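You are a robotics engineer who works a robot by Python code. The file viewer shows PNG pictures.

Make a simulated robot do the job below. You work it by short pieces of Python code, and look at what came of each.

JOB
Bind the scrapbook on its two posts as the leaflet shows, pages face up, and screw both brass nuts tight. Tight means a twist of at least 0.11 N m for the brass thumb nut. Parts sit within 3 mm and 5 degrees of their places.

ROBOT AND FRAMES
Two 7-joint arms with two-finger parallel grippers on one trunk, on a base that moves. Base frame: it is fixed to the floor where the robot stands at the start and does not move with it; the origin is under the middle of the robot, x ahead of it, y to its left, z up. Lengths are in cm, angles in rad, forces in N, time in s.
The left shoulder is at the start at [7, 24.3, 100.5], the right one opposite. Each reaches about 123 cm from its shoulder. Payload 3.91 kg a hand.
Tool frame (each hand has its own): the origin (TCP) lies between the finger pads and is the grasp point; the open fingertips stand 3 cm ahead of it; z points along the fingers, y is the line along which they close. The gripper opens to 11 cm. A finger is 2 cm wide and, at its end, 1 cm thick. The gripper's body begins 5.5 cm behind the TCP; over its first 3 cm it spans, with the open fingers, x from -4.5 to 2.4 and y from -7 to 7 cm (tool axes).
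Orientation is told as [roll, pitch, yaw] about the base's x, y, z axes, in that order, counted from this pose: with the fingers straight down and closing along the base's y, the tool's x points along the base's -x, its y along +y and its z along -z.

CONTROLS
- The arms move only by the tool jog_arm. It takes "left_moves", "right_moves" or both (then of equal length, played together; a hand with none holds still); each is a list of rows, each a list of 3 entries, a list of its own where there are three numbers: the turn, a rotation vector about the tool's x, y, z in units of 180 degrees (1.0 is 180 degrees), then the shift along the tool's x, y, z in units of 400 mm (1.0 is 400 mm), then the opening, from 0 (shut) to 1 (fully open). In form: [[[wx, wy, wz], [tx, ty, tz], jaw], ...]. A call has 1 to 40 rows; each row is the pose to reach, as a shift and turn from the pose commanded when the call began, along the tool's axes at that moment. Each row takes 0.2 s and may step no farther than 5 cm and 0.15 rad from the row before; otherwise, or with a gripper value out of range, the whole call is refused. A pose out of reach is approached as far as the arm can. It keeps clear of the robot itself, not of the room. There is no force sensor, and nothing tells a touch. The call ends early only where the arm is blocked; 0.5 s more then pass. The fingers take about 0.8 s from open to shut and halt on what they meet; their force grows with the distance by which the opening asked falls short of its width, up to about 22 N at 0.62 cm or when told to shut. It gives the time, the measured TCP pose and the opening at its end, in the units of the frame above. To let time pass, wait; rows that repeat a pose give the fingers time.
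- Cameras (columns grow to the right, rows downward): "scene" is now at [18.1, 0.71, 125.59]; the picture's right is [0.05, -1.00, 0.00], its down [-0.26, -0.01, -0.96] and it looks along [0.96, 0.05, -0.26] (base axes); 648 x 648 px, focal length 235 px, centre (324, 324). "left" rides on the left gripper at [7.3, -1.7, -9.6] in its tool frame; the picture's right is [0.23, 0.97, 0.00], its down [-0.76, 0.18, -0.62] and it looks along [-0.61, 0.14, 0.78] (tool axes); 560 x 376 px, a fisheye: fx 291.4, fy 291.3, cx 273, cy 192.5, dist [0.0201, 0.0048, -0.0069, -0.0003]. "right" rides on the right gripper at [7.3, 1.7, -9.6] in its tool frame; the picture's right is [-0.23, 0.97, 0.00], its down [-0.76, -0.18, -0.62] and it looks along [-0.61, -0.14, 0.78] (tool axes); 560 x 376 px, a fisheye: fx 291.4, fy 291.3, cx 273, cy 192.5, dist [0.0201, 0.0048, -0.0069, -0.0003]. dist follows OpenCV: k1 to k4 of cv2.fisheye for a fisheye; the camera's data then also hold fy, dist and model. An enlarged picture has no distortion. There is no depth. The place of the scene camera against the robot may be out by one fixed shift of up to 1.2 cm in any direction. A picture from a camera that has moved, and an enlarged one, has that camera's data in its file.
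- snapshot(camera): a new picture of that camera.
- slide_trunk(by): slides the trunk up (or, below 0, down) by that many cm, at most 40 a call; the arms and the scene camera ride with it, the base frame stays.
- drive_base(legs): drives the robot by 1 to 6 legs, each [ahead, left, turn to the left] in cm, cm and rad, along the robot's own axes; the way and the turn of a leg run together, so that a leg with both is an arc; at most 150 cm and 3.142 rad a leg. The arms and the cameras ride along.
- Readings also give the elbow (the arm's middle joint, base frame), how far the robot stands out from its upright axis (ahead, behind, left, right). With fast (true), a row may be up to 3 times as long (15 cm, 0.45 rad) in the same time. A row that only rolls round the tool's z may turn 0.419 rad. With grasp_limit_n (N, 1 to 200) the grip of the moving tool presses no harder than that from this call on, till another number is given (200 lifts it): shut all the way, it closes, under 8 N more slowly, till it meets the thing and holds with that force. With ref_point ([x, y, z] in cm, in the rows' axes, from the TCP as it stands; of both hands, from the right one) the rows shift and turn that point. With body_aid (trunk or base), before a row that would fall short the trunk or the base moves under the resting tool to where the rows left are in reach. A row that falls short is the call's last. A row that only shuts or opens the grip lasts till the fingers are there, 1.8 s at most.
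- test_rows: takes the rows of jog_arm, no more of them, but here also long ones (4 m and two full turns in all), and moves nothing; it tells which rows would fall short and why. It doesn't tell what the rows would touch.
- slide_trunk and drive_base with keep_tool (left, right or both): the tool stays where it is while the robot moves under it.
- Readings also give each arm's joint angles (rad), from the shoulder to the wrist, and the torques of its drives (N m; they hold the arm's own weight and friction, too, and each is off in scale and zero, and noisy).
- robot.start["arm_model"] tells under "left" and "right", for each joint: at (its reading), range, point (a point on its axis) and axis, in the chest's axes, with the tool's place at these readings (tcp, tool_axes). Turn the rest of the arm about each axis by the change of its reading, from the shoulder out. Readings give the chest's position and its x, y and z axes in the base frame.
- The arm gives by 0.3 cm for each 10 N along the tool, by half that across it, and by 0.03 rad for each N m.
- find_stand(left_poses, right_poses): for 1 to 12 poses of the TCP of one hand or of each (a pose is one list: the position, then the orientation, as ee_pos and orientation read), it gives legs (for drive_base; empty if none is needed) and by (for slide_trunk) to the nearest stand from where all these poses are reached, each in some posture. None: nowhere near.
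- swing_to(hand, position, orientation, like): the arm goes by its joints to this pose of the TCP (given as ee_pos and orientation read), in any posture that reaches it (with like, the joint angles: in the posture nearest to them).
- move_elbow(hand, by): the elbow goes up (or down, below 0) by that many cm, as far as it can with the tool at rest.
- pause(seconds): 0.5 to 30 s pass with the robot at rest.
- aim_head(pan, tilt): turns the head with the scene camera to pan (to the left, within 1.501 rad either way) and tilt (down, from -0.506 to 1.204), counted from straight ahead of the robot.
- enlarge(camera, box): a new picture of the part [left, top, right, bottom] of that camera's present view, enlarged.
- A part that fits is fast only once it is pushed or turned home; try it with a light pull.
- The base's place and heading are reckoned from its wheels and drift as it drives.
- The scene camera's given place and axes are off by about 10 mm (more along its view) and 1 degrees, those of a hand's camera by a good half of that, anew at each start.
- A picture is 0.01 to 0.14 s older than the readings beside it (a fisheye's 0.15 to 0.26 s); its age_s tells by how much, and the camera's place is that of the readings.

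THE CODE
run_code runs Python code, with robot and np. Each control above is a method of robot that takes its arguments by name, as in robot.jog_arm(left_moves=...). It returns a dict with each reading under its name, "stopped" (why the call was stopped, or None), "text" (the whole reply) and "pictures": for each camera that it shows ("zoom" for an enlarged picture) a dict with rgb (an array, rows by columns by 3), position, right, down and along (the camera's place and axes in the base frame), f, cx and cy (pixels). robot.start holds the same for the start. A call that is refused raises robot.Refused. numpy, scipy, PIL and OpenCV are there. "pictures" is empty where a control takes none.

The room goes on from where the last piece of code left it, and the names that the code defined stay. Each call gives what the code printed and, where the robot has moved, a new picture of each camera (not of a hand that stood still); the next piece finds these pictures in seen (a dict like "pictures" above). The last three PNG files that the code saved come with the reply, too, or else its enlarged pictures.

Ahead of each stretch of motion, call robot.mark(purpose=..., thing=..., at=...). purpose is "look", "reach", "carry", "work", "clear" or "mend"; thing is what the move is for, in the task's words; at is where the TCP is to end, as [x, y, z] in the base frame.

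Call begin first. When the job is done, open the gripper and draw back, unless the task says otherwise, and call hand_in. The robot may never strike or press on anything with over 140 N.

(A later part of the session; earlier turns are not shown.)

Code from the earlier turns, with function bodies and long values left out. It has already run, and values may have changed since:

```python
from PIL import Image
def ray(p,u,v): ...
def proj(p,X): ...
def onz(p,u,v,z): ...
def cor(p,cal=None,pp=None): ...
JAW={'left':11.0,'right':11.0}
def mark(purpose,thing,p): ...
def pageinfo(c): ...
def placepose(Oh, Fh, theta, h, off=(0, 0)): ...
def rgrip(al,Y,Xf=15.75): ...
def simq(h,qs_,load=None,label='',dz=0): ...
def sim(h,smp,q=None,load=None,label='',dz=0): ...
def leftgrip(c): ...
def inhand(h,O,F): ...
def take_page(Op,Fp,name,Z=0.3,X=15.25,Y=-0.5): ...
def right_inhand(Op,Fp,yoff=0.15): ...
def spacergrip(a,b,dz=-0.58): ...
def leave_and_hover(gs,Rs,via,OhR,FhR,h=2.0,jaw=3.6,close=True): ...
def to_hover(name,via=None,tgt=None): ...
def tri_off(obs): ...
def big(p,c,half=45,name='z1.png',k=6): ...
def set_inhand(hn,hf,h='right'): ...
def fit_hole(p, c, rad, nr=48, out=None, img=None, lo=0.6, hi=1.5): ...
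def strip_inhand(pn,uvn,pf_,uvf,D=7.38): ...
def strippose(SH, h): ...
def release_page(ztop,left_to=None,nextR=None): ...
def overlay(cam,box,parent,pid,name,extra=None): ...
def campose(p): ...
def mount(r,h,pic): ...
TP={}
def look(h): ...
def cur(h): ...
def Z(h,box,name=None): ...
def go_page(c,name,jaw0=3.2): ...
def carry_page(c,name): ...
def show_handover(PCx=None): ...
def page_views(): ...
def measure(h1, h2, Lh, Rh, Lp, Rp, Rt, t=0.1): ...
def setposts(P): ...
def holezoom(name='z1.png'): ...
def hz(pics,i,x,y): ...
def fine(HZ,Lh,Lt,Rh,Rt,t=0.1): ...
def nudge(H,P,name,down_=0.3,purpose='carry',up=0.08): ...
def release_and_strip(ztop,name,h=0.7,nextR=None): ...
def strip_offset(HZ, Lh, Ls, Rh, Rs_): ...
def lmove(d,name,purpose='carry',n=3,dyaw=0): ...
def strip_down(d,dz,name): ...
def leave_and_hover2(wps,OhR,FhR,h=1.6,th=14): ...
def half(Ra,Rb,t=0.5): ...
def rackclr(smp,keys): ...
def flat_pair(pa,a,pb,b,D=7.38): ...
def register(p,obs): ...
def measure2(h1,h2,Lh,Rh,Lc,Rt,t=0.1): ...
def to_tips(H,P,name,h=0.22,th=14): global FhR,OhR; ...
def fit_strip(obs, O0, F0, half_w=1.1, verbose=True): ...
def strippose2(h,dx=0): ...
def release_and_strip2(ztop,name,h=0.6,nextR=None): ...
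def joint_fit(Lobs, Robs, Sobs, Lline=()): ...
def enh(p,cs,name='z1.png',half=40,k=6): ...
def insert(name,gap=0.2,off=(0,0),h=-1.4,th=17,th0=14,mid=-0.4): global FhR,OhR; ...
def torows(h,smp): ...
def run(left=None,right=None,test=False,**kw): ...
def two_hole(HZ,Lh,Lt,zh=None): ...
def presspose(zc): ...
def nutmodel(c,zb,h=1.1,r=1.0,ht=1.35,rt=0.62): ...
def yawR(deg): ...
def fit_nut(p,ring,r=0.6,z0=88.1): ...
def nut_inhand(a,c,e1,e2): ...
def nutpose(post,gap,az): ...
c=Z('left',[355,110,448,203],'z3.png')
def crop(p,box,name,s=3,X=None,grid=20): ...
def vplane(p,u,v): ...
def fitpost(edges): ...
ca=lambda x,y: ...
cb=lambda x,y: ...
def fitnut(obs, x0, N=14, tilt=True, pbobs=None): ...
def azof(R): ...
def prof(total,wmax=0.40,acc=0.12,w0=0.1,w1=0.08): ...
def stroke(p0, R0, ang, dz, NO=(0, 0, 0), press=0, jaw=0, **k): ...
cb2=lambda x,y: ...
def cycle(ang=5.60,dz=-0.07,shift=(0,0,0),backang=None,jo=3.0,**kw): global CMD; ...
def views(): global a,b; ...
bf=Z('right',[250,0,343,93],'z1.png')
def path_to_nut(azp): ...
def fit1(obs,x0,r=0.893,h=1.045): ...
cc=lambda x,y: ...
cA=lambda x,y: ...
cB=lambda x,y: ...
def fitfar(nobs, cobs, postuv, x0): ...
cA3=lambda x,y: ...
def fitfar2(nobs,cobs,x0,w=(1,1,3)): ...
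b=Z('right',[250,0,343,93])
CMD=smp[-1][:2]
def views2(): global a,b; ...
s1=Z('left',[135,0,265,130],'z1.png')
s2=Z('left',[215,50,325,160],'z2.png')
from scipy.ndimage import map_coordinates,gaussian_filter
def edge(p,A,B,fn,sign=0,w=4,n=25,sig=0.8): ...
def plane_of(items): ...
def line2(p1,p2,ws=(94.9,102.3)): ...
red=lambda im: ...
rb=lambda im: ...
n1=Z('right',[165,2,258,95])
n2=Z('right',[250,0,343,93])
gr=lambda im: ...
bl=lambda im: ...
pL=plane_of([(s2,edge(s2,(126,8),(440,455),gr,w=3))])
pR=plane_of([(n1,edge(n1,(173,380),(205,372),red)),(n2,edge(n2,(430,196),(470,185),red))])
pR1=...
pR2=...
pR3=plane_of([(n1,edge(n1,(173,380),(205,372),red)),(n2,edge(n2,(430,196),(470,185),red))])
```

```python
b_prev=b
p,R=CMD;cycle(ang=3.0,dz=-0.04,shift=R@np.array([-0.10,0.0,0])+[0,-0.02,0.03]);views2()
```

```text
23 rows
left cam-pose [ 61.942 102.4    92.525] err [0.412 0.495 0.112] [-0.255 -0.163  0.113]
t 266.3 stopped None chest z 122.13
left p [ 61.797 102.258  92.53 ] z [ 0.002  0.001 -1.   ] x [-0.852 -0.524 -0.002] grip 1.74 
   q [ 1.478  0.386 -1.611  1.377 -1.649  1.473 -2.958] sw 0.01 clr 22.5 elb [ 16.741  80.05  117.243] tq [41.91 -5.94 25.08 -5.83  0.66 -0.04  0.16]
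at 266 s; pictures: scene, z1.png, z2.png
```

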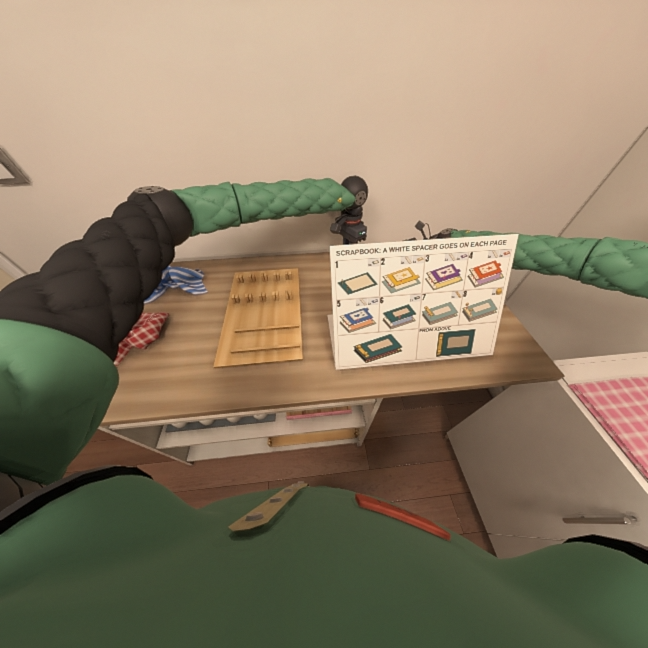

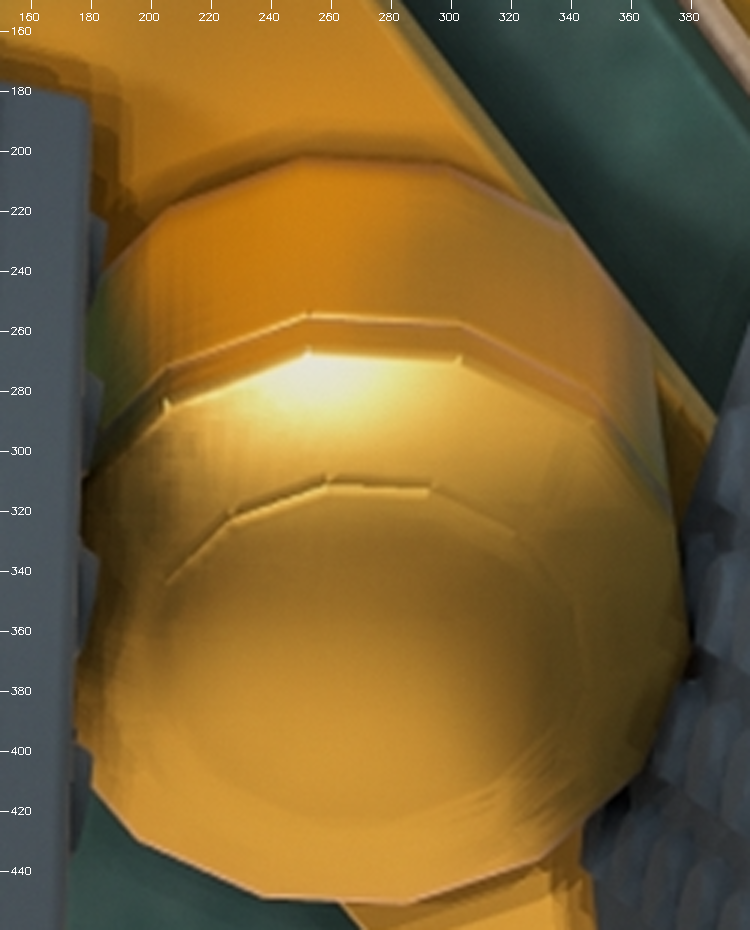

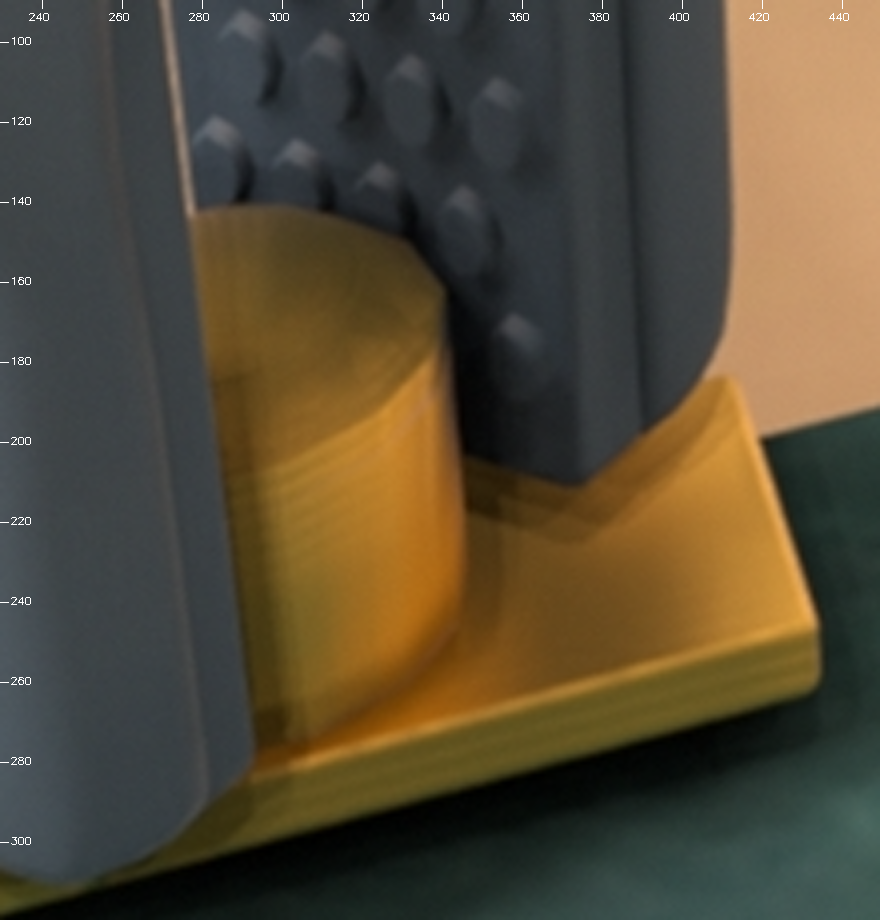

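```python
def heights(b,ynut):
    cov=edge(b,(438,195),(468,187),red,w=7,n=8);cov=np.polyval(np.polyfit(cov[:,0],cov[:,1],1),450)
    im=gaussian_filter(b['rgb'].astype(float),0.8)
    def vert(x,y0,y1,ch,sg):
        ys=np.arange(y0,y1,0.1);v=sum(map_coordinates(im[...,ch],[ys-0.26*k*(ch==1),np.full_like(ys,x+k)],order=3) for k in range(-3,4));return ys[np.argmax(sg*np.gradient(v))]
    bar=vert(400,248,275,1,-1);nut=vert(296,ynut-8,ynut+12,0,1)
    print('cover %.1f bar %.1f nut %.1f | bar-cover %.1f nut-cover %.1f'%(cov,bar,nut,bar-cov,nut-cov));return nut
heights(b_prev,136);yn=heights(b,141)
cycle(ang=3.0,dz=-0.04,shift=[0,0,0.0]);views2();yn=heights(b,yn)
```

```text
cover 189.3 bar 269.4 nut 136.0 | bar-cover 80.1 nut-cover -53.3
cover 191.0 bar 271.7 nut 140.6 | bar-cover 80.7 nut-cover -50.4
23 rows
left cam-pose [ 61.998 102.275  92.568] err [0.468 0.369 0.195] [-0.497 -0.118  0.03 ]
t 272.6 stopped None chest z 122.45
left p [ 61.834 102.293  92.53 ] z [ 0.001 -0.001 -1.   ] x [-0.852 -0.524  0.   ] grip 1.74 
   q [ 1.475  0.384 -1.609  1.372 -1.651  1.473 -2.96 ] sw 0.01 clr 22.5 elb [ 16.784  79.945 117.423] tq [44.64 -4.2  26.25 -5.96  0.06 -0.6   0.33]
cover 191.4 bar 272.0 nut 140.9 | bar-cover 80.6 nut-cover -50.5
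at 273 s; pictures: scene, z1.png, z2.png
```

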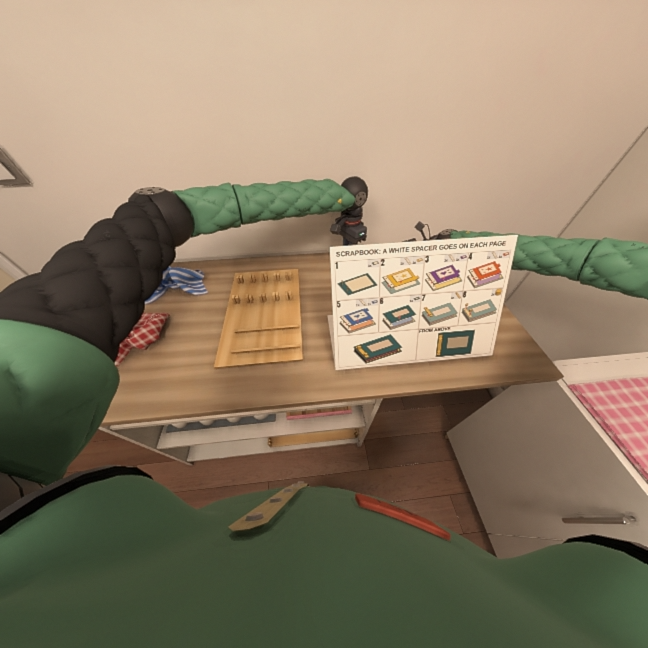

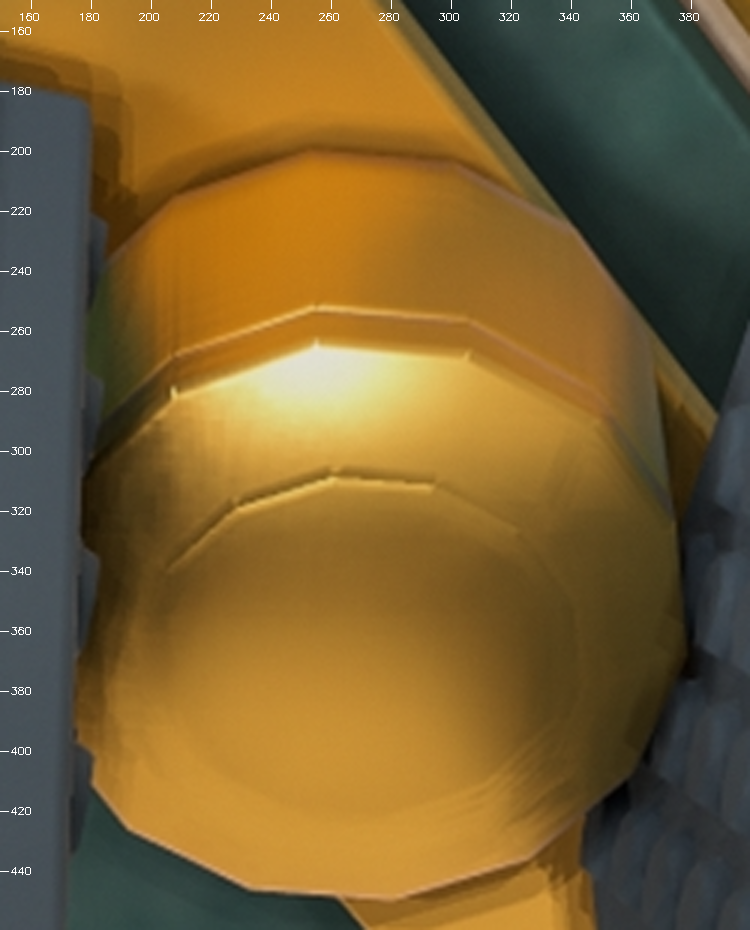

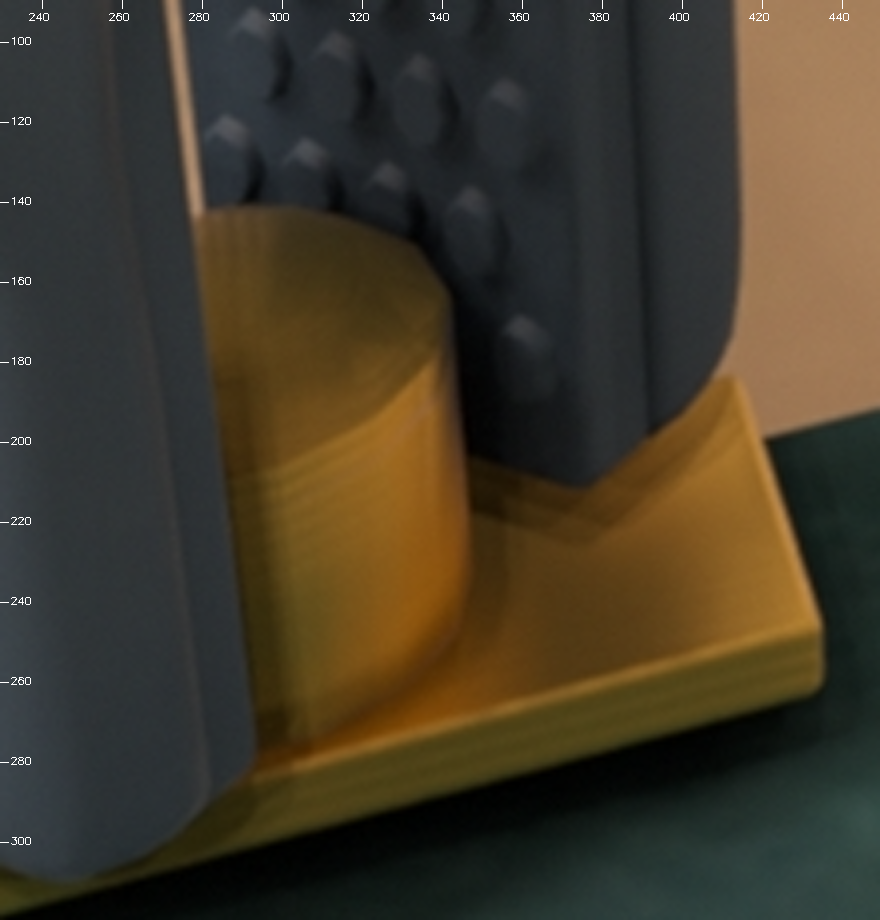

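```python
b_tight=b
print(c['rgb'].shape if isinstance(c,dict) else c)
try:
    uv=proj(cor(c),[61.88,102.29,89.4])[0];print(uv,cor(c)['position']);u0,v0=int(uv[0]),int(uv[1])
    crop(c,(max(0,u0-90),max(0,v0-90),u0+90,v0+90),'z1.png',5)
except Exception as e: print(e)
crop(bf,(250,190,330,270),'z2.png',10,grid=10)
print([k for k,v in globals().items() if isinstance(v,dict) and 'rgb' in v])
```

```text
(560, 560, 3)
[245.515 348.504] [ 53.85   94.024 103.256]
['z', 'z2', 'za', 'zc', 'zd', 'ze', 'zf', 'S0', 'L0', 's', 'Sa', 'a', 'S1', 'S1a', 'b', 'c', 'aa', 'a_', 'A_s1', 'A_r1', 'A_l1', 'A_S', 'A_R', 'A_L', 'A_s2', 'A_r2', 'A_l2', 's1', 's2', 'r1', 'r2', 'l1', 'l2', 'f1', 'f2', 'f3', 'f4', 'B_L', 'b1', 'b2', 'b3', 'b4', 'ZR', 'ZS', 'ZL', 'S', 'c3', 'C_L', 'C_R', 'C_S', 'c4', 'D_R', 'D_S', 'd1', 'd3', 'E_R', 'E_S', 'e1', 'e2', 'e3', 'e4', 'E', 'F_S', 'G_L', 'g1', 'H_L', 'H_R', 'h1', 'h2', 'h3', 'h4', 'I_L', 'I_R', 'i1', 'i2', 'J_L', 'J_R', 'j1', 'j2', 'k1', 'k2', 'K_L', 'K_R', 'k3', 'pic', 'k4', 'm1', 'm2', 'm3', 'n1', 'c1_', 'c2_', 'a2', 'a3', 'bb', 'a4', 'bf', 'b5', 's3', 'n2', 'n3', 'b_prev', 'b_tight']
at 273 s; pictures: z1.png, z2.png
```

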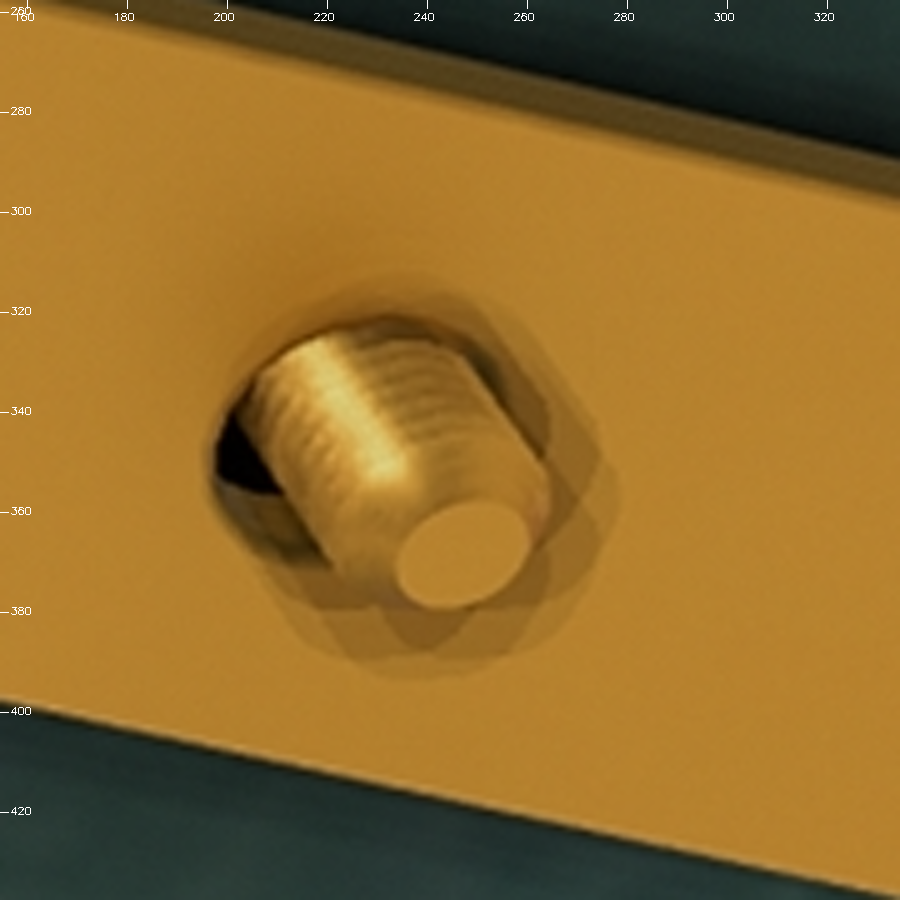

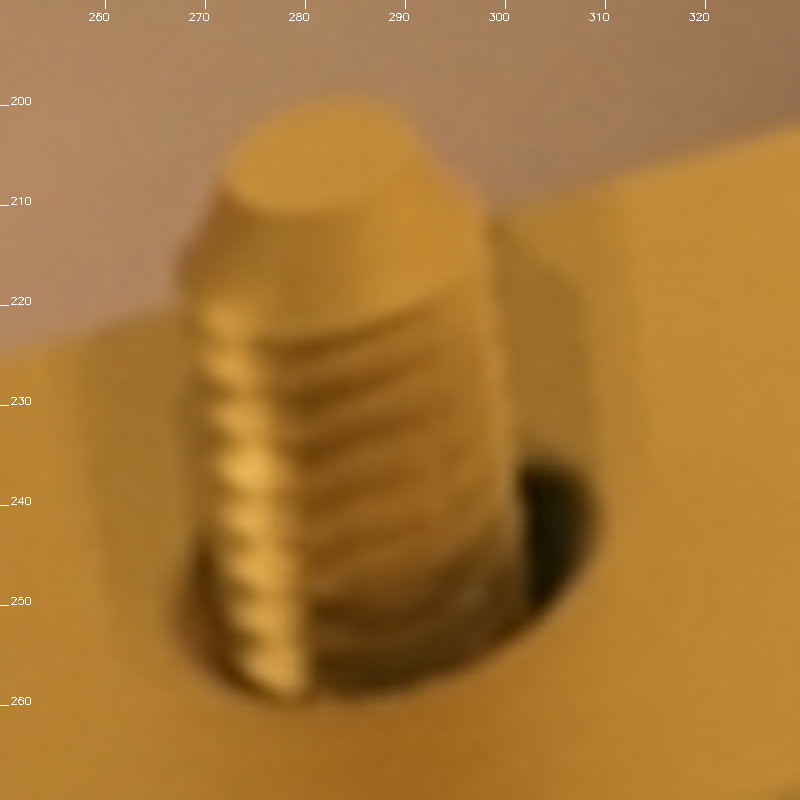

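```python
p,R=CMD;TP['left']=CMD;print(azof(R))
s1_=stroke(p,R,-np.radians(140),0.05,wmax=0.3,acc=0.06,w0=0.04)
p1,R1,_=s1_[-1];s2_=stroke(p1,R1,np.radians(azof(R1)+99.0),0,jaw=3.2,wmax=0.36,acc=0.12,w0=0.12)
p2,R2,_=s2_[-1];s3_=[(p2+[0,0,-0.78*t],R2,3.2) for t in(.3,.7,1)]
smp=[(p,R,0)]+s1_+[(p1,R1,3.2)]+s2_+s3_;print(len(smp),azof(R1),azof(R2))
mark('mend','brass bar',smp[-1][0]);run(left=smp,grasp_limit_n=200);CMD=smp[-1][:2]
a=Z('left',[218,85,351,218],'z1.png');b=Z('right',[250,0,343,93],'z2.png');heights(b,139)
```

```text
-148.45217877015588
23 -8.451814959354387 -99.0009837199835
left cam-pose [ 61.977 102.396  91.817] err [0.447 0.491 0.174] [-0.499 -0.256  0.075]
t 277.7 stopped None chest z 122.28
left p [ 61.777 102.248  91.76 ] z [ 0.    -0.005 -1.   ] x [-0.156 -0.988  0.005] grip 3.17 
   q [ 1.461  0.384 -1.597  1.37  -1.663  1.478 -2.1  ] sw -0.01 clr 22.6 elb [ 16.795  80.022 116.604] tq [42.54 -3.97 25.55 -5.89  0.1  -0.37  0.28]
cover 190.6 bar 271.0 nut 139.2 | bar-cover 80.4 nut-cover -51.4
at 278 s; pictures: scene, left, z1.png, z2.png
```

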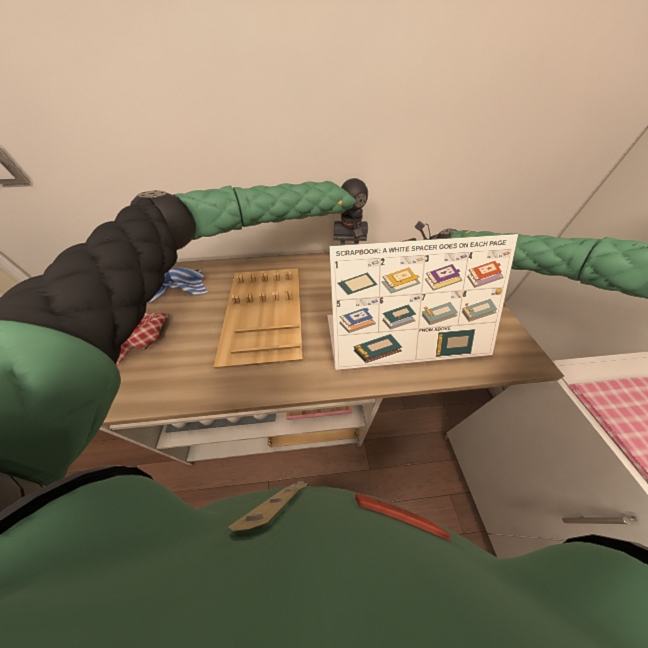

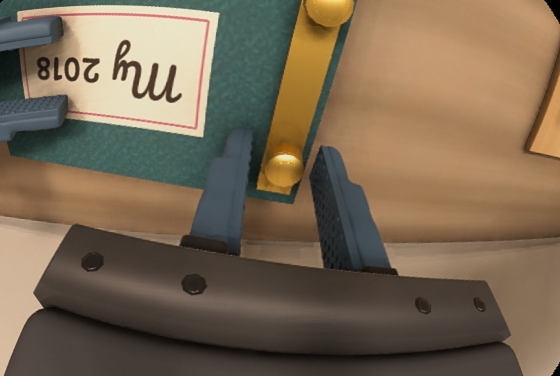

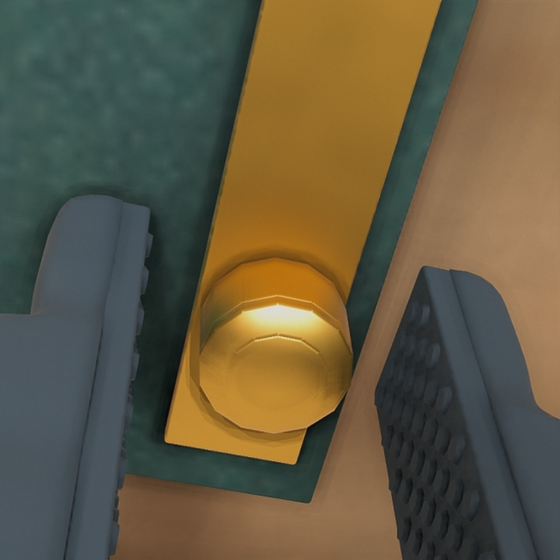

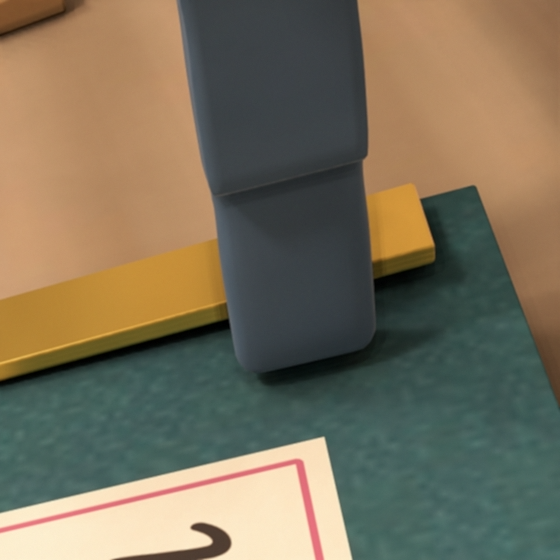

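```python
a_=Z('left',[238,118,331,211]);crop(a_,(100,130,400,460),'z1.png')
```

```text
at 278 s; pictures: z1.png
```

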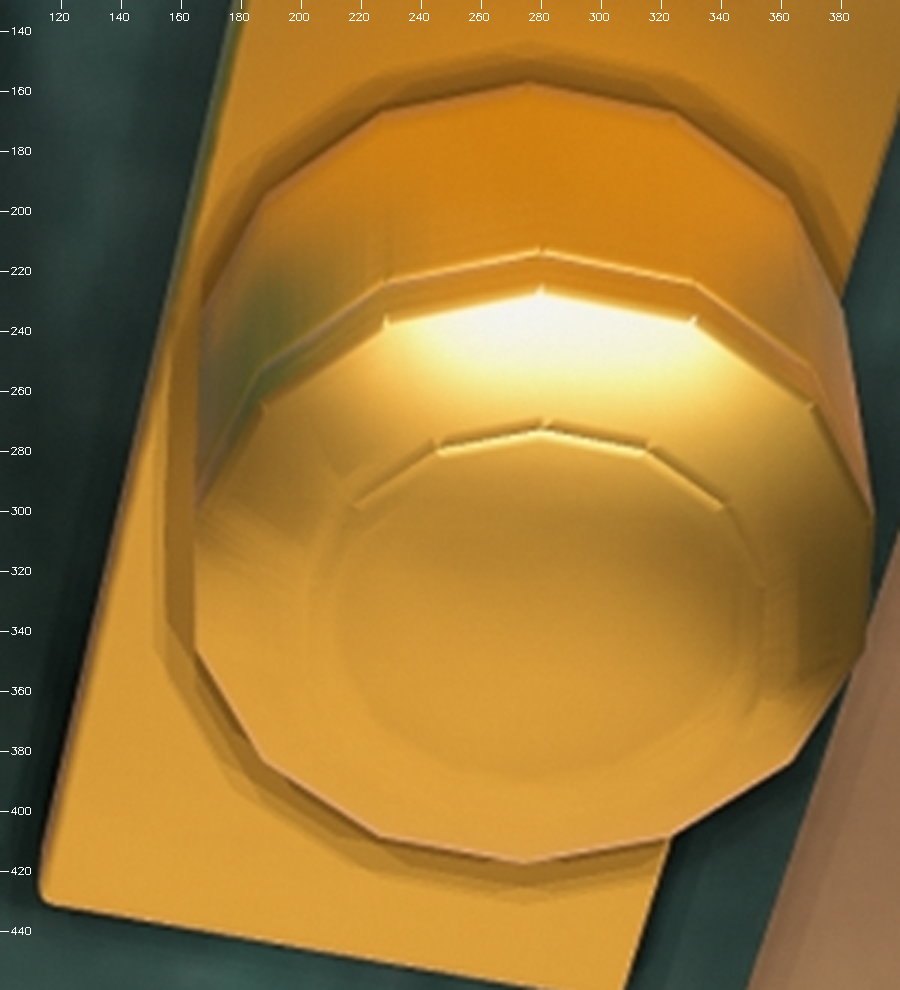

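```python
cd=lambda x,y:(100+x/3-.5,130+y/3-.5)
obs=[(a_,0,*cd(*q)) for q in[(203,312),(263,197),(380,112),(532,82),(677,115),(790,198),(843,312)]]+[(a_,1,*cd(*q)) for q in[(262,404),(386,321),(541,290),(694,320),(812,402),(873,515),(866,648),(793,763),(672,836),(527,863),(380,836),(263,763),(195,648)]]
p,R=cur('left');xn,e=fit1(obs,p+R@[0.1,0,2.4]);print(xn,e,'in hand',R.T@(xn[:3]-p))
zb=xn[2]-0.03
for nm,pts in[('+u',[(240,0),(160,400),(48,860)]),('-u',[(898,95),(850,270),(668,845),(625,985)])]:
    print(nm,[np.round(R.T@(onz(cor(a_),*cd(*q),zb)-xn[:3]),3)[:2] for q in pts])
```

```text
[ 61.936 102.312  89.308   0.298] 0.7389796119848796 in hand [0.079 0.031 2.509]
+u [array([ 0.922, -0.995]), array([-0.322, -0.949]), array([-1.95 , -0.946])]
-u [array([1.044, 0.763]), array([0.505, 0.791]), array([-1.482,  0.824]), array([-2.018,  0.837])]
at 278 s; pictures: none, as the robot has not moved
```

```python
p,R=CMD;TP['left']=CMD;p1=p+R@np.array([0,0.06,0])+[0,0,-0.22]
smp=[(p1,R,2.6),(p1,R,2.6),(p1,R,0)]
mark('mend','brass bar',p1);run(left=smp);CMD=(p1,R)
a=Z('left',[218,85,351,218],'z1.png');b=Z('right',[250,0,343,93],'z2.png');heights(b,139)
```

```text
left cam-pose [ 61.789 102.386  91.737] err [0.318 0.472 0.314] [-0.356 -0.116  0.11 ]
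t 278.7 stopped None chest z 122.28
left p [ 61.792 102.286  91.79 ] z [-0.002 -0.003 -1.   ] x [-0.153 -0.988  0.003] grip 1.74 
   q [ 1.461  0.382 -1.599  1.368 -1.665  1.478 -2.098] sw -0.01 clr 22.5 elb [ 16.882  79.988 116.614] tq [40.72 -5.07 22.86 -4.85  0.19 -0.56  0.14]
cover 190.9 bar 271.2 nut 135.5 | bar-cover 80.3 nut-cover -55.4
at 279 s; pictures: scene, left, z1.png, z2.png
```

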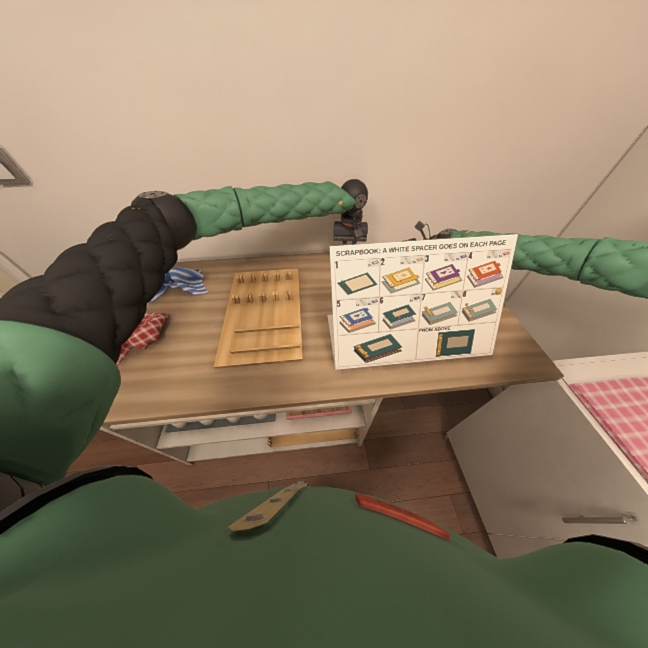

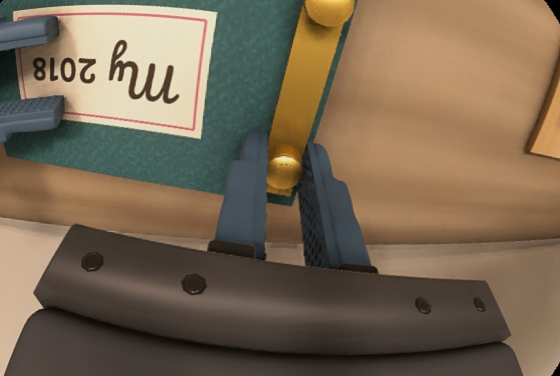

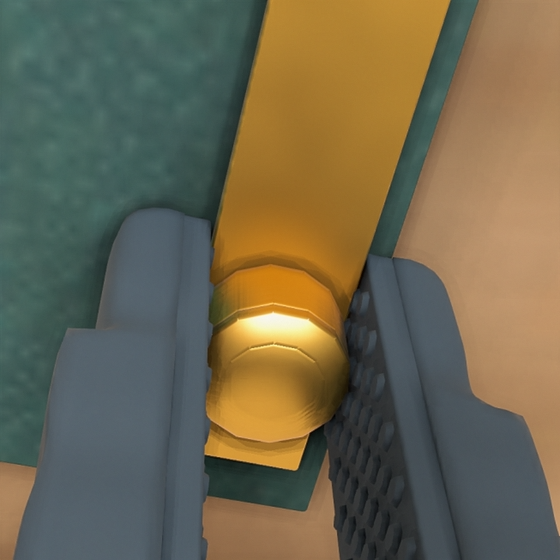

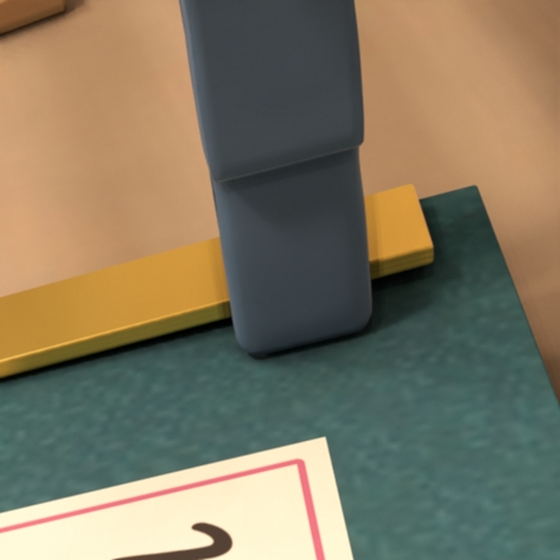

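```python
p,R=CMD;TP['left']=CMD
smp=[(p+[0,0,0.25],R,0),(p+[0,0,0.25],R,3.2)][1:]+[(p+[0,0,z],R,3.2) for z in(0.55,0.85)]
mark('mend','brass bar',smp[-1][0]);run(left=smp);CMD=smp[-1][:2]
a=Z('left',[218,85,351,218],'z1.png');b=Z('right',[250,0,343,93],'z2.png');heights(b,139)
n1=Z('right',[165,2,258,95],'z3.png')
```

```text
left cam-pose [ 61.822 102.464  92.349] err [0.351 0.549 0.075] [-0.57  -0.077  0.058]
t 279.6 stopped None chest z 122.27
left p [ 61.703 102.178  92.43 ] z [-0.003 -0.003 -1.   ] x [-0.153 -0.988  0.003] grip 3.21 
   q [ 1.466  0.384 -1.595  1.372 -1.662  1.487 -2.096] sw -0.01 clr 22.5 elb [ 16.796  80.043 116.86 ] tq [41.89 -4.24 23.75 -5.38  0.25 -0.29  0.17]
cover 191.0 bar 268.8 nut 131.8 | bar-cover 77.8 nut-cover -59.2
at 280 s; pictures: scene, left, z1.png, z2.png, z3.png
```

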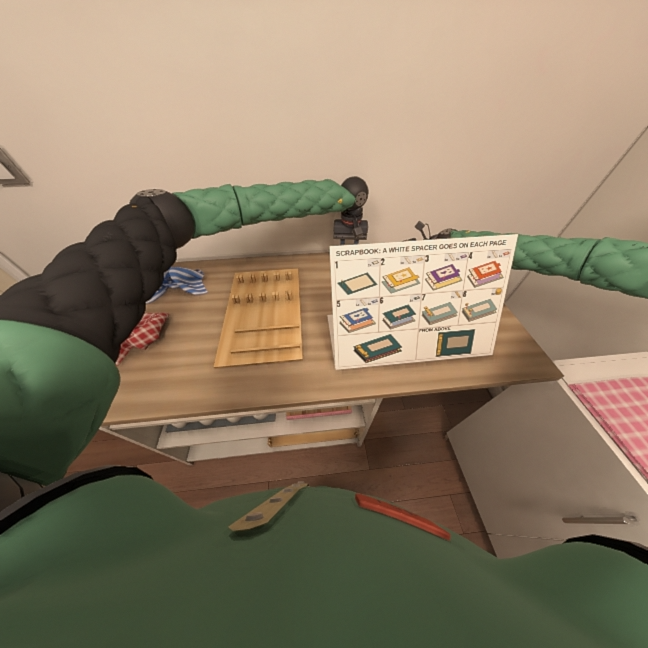

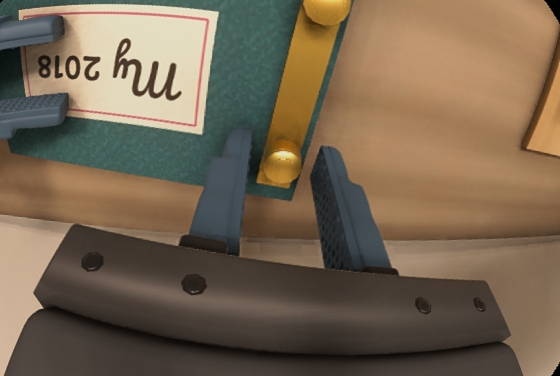

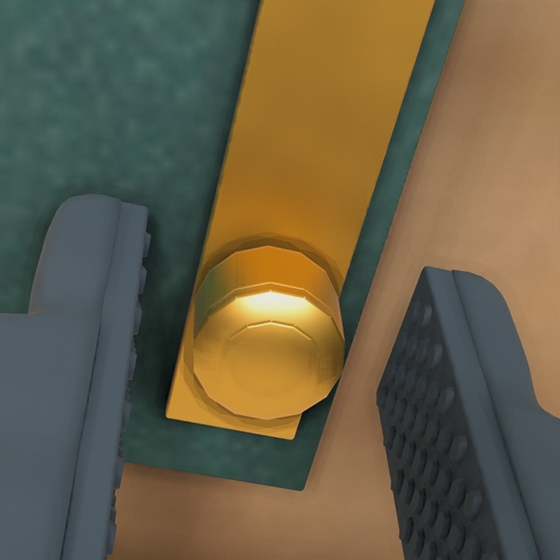

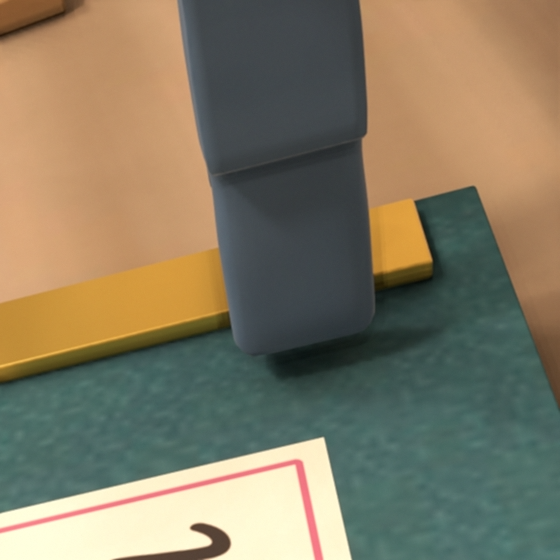

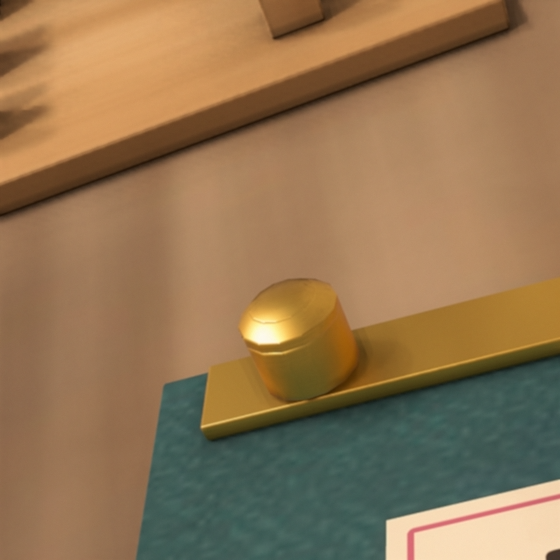

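```python
def cycle(ang=5.60,dz=-0.07,shift=(0,0,0),backang=None,jo=3.0,thing='brass nut',wm=0.38,**kw):
    global CMD
    p,R=CMD;TP['left']=CMD;isopen=JAW['left']>1
    if isopen: jo=JAW['left']
    back=stroke(p,R,-(backang or ang),0,(0,0,0),jaw=jo,wmax=0.40,acc=0.14,w0=0.12,w1=0.1)
    back=[(p+np.array(shift)*min(1,(i+1)/4),s[1],s[2]) for i,s in enumerate(back)]
    p1,R1,_=back[-1]
    smp=([] if isopen else [(p,R,jo)])+back+[(p1,R1,0)]+stroke(p1,R1,ang,dz,(0,0,0),wmax=wm,acc=0.09,w0=0.08)
    mark('work',thing,smp[-1][0]);r=run(left=smp,**kw);CMD=smp[-1][:2];return r
def nuth(b,y):
    cov=edge(b,(438,195),(468,187),red,w=7,n=8);cov=np.polyval(np.polyfit(cov[:,0],cov[:,1],1),450)
    im=gaussian_filter(b['rgb'].astype(float),0.8);ys=np.arange(y-5,y+9,0.1);v=sum(map_coordinates(im[...,0],[ys,np.full_like(ys,296+k)],order=3) for k in range(-3,4));yn=ys[np.argmax(np.gradient(v))]
    print('   nut %.1f cover %.1f diff %.1f'%(yn,cov,yn-cov));return yn,yn-cov
p,R=CMD;yn=140;prev=-51.4
for k in range(3):
    if k==0: r=cycle(ang=3.0,dz=-0.04,backang=3.0-np.radians(148.4-99),shift=R@np.array([-0.045,0,0])+[0,0,0.2],thing='second brass nut')
    else: r=cycle(ang=3.0,dz=-0.04,thing='second brass nut')
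    views2();yn,df=nuth(b,yn)
    if r['stopped'] or df-prev<1.2: break
    prev=df
```

```text
left cam-pose [ 62.026 102.322  92.45 ] err [0.548 0.363 0.017] [-0.439 -0.19  -0.026]
t 284.4 stopped None chest z 122.51
left p [ 61.748 102.293  92.52 ] z [-0.001  0.    -1.   ] x [-0.851 -0.525  0.001] grip 1.72 
   q [ 1.475  0.386 -1.613  1.372 -1.651  1.47  -2.96 ] sw 0.01 clr 22.6 elb [ 16.677  79.996 117.498] tq [42.07 -2.91 23.84 -6.27 -0.12 -0.43  0.17]
   nut 139.8 cover 188.8 diff -49.0
left cam-pose [ 62.012 102.324  92.582] err [0.534 0.365 0.188] [-0.69  -0.141  0.051]
t 290.5 stopped None chest z 122.11
left p [ 61.727 102.333  92.55 ] z [-0.001 -0.004 -1.   ] x [-0.852 -0.523  0.003] grip 1.73 
   q [ 1.491  0.384 -1.628  1.37  -1.632  1.464 -2.962] sw 0.03 clr 22.8 elb [ 16.537  80.116 117.864] tq [41.44 -2.69 23.24 -5.86 -0.05 -1.07  0.06]
   nut 142.0 cover 189.2 diff -47.2
left cam-pose [ 62.025 102.327  92.526] err [0.548 0.368 0.172] [-0.778 -0.163  0.07 ]
t 296.5 stopped None chest z 122.09
left p [ 61.741 102.335  92.5  ] z [-0.001 -0.006 -1.   ] x [-0.852 -0.523  0.004] grip 1.72 
   q [ 1.489  0.384 -1.627  1.368 -1.632  1.466 -2.964] sw 0.02 clr 22.8 elb [ 16.548  80.066 117.771] tq [42.45 -3.96 24.49 -8.21 -0.33 -0.86  0.23]
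   nut 144.1 cover 189.0 diff -44.9
at 296 s; pictures: scene, left, z1.png, z2.png
```

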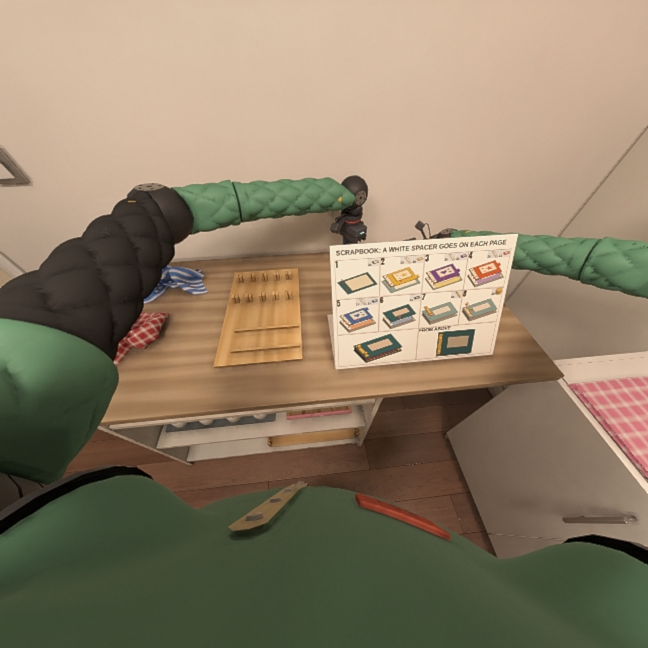

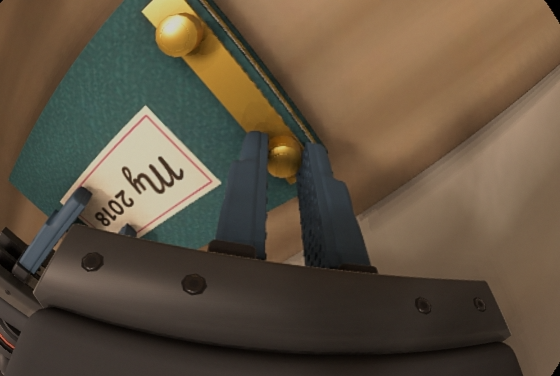

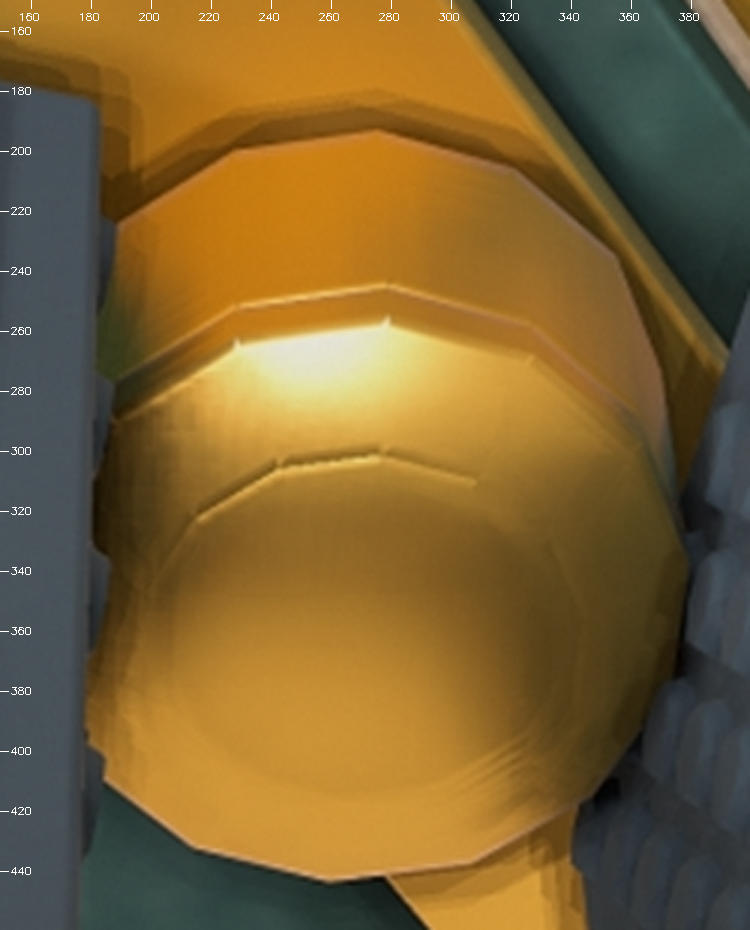

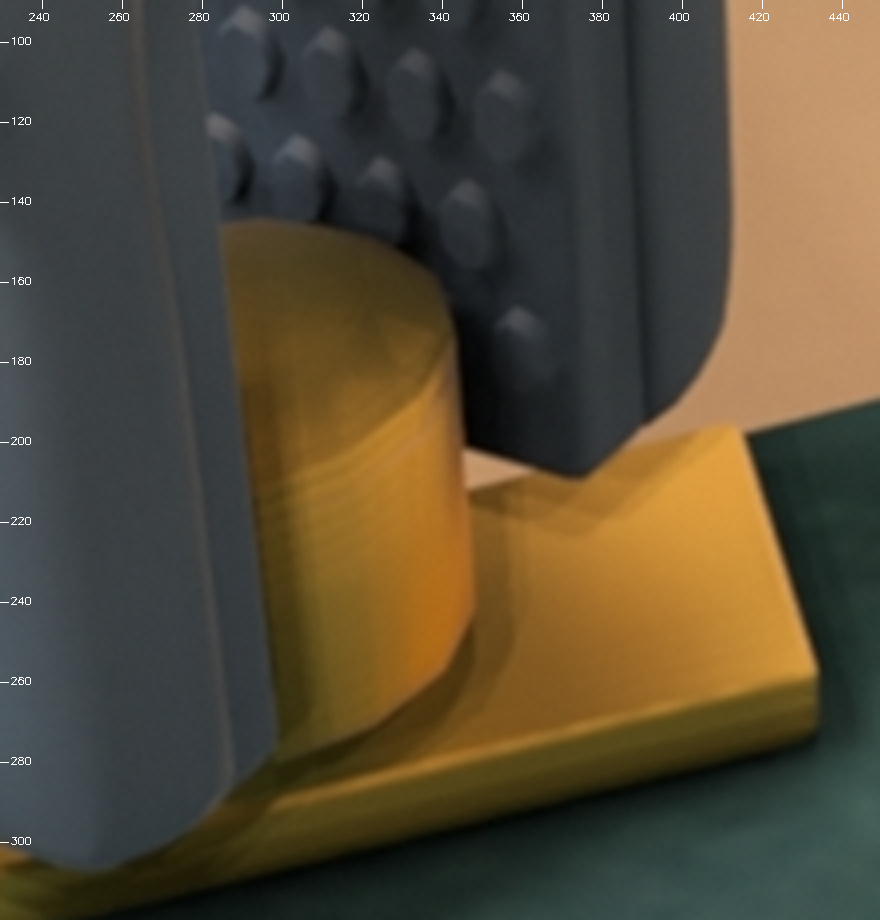

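```python
def phase(a):
    # x of the shoulder's corner nearest the camera, from the bright rim
    return None
prev=-44.9;hist=[]
for k in range(4):
    r=cycle(ang=3.0,dz=-0.035,thing='second brass nut')
    views2();yn,df=nuth(b,yn);hist.append((a,b))
    if r['stopped'] or df-prev<1.4: break
    prev=df
Image.fromarray(np.hstack([h[0]['rgb'][170:460,150:400] for h in hist])).save('z3.png')
```

```text
left cam-pose [ 62.018 102.38   92.396] err [0.541 0.421 0.078] [-0.576  0.03   0.073]
t 302.3 stopped None chest z 122.35
left p [ 61.619 102.25   92.4  ] z [-0.002 -0.002 -1.   ] x [-0.851 -0.525  0.003] grip 1.71 
   q [ 1.482  0.384 -1.62   1.37  -1.644  1.471 -2.96 ] sw 0.02 clr 22.6 elb [ 16.799  79.977 117.658] tq [44.09 -4.58 24.75 -5.29 -0.03 -0.29  0.2 ]
   nut 147.6 cover 189.6 diff -42.0
left cam-pose [ 62.028 102.182  92.477] err [0.55  0.223 0.193] [-0.624 -0.231 -0.101]
t 308.1 stopped None chest z 122.6
left p [ 61.645 102.269  92.37 ] z [ 0.003 -0.004 -1.   ] x [-0.852 -0.524 -0.   ] grip 1.71 
   q [ 1.475  0.384 -1.613  1.368 -1.648  1.47  -2.964] sw 0.01 clr 22.7 elb [ 16.726  80.026 117.574] tq [43.33 -3.6  24.97 -6.    0.48 -0.35  0.34]
   nut 150.0 cover 189.5 diff -39.5
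left cam-pose [ 62.048 102.342  92.198] err [ 0.57   0.383 -0.051] [-0.502 -0.017  0.172]
t 314.1 stopped None chest z 122.31
left p [ 61.76  102.309  92.35 ] z [-0.001 -0.002 -1.   ] x [-0.851 -0.526  0.002] grip 1.72 
   q [ 1.482  0.384 -1.625  1.37  -1.642  1.464 -2.958] sw 0.02 clr 22.6 elb [ 16.723  80.047 117.6  ] tq [44.8  -3.37 25.13 -7.16 -0.09 -0.11  0.43]
   nut 152.9 cover 189.8 diff -36.9
left cam-pose [ 62.034 102.321  92.34 ] err [0.556 0.361 0.126] [-0.322 -0.274 -0.081]
t 319.9 stopped None chest z 122.17
left p [ 61.919 102.343  92.41 ] z [ 0.003  0.003 -1.   ] x [-0.854 -0.521 -0.004] grip 1.71 
   q [ 1.48   0.386 -1.618  1.374 -1.648  1.464 -2.964] sw 0.02 clr 22.5 elb [ 16.757  80.002 117.407] tq [41.21 -1.96 24.27 -6.41  0.28  0.26  0.32]
   nut 154.4 cover 189.1 diff -34.7
at 320 s; pictures: scene, z1.png, z2.png, z3.png
```

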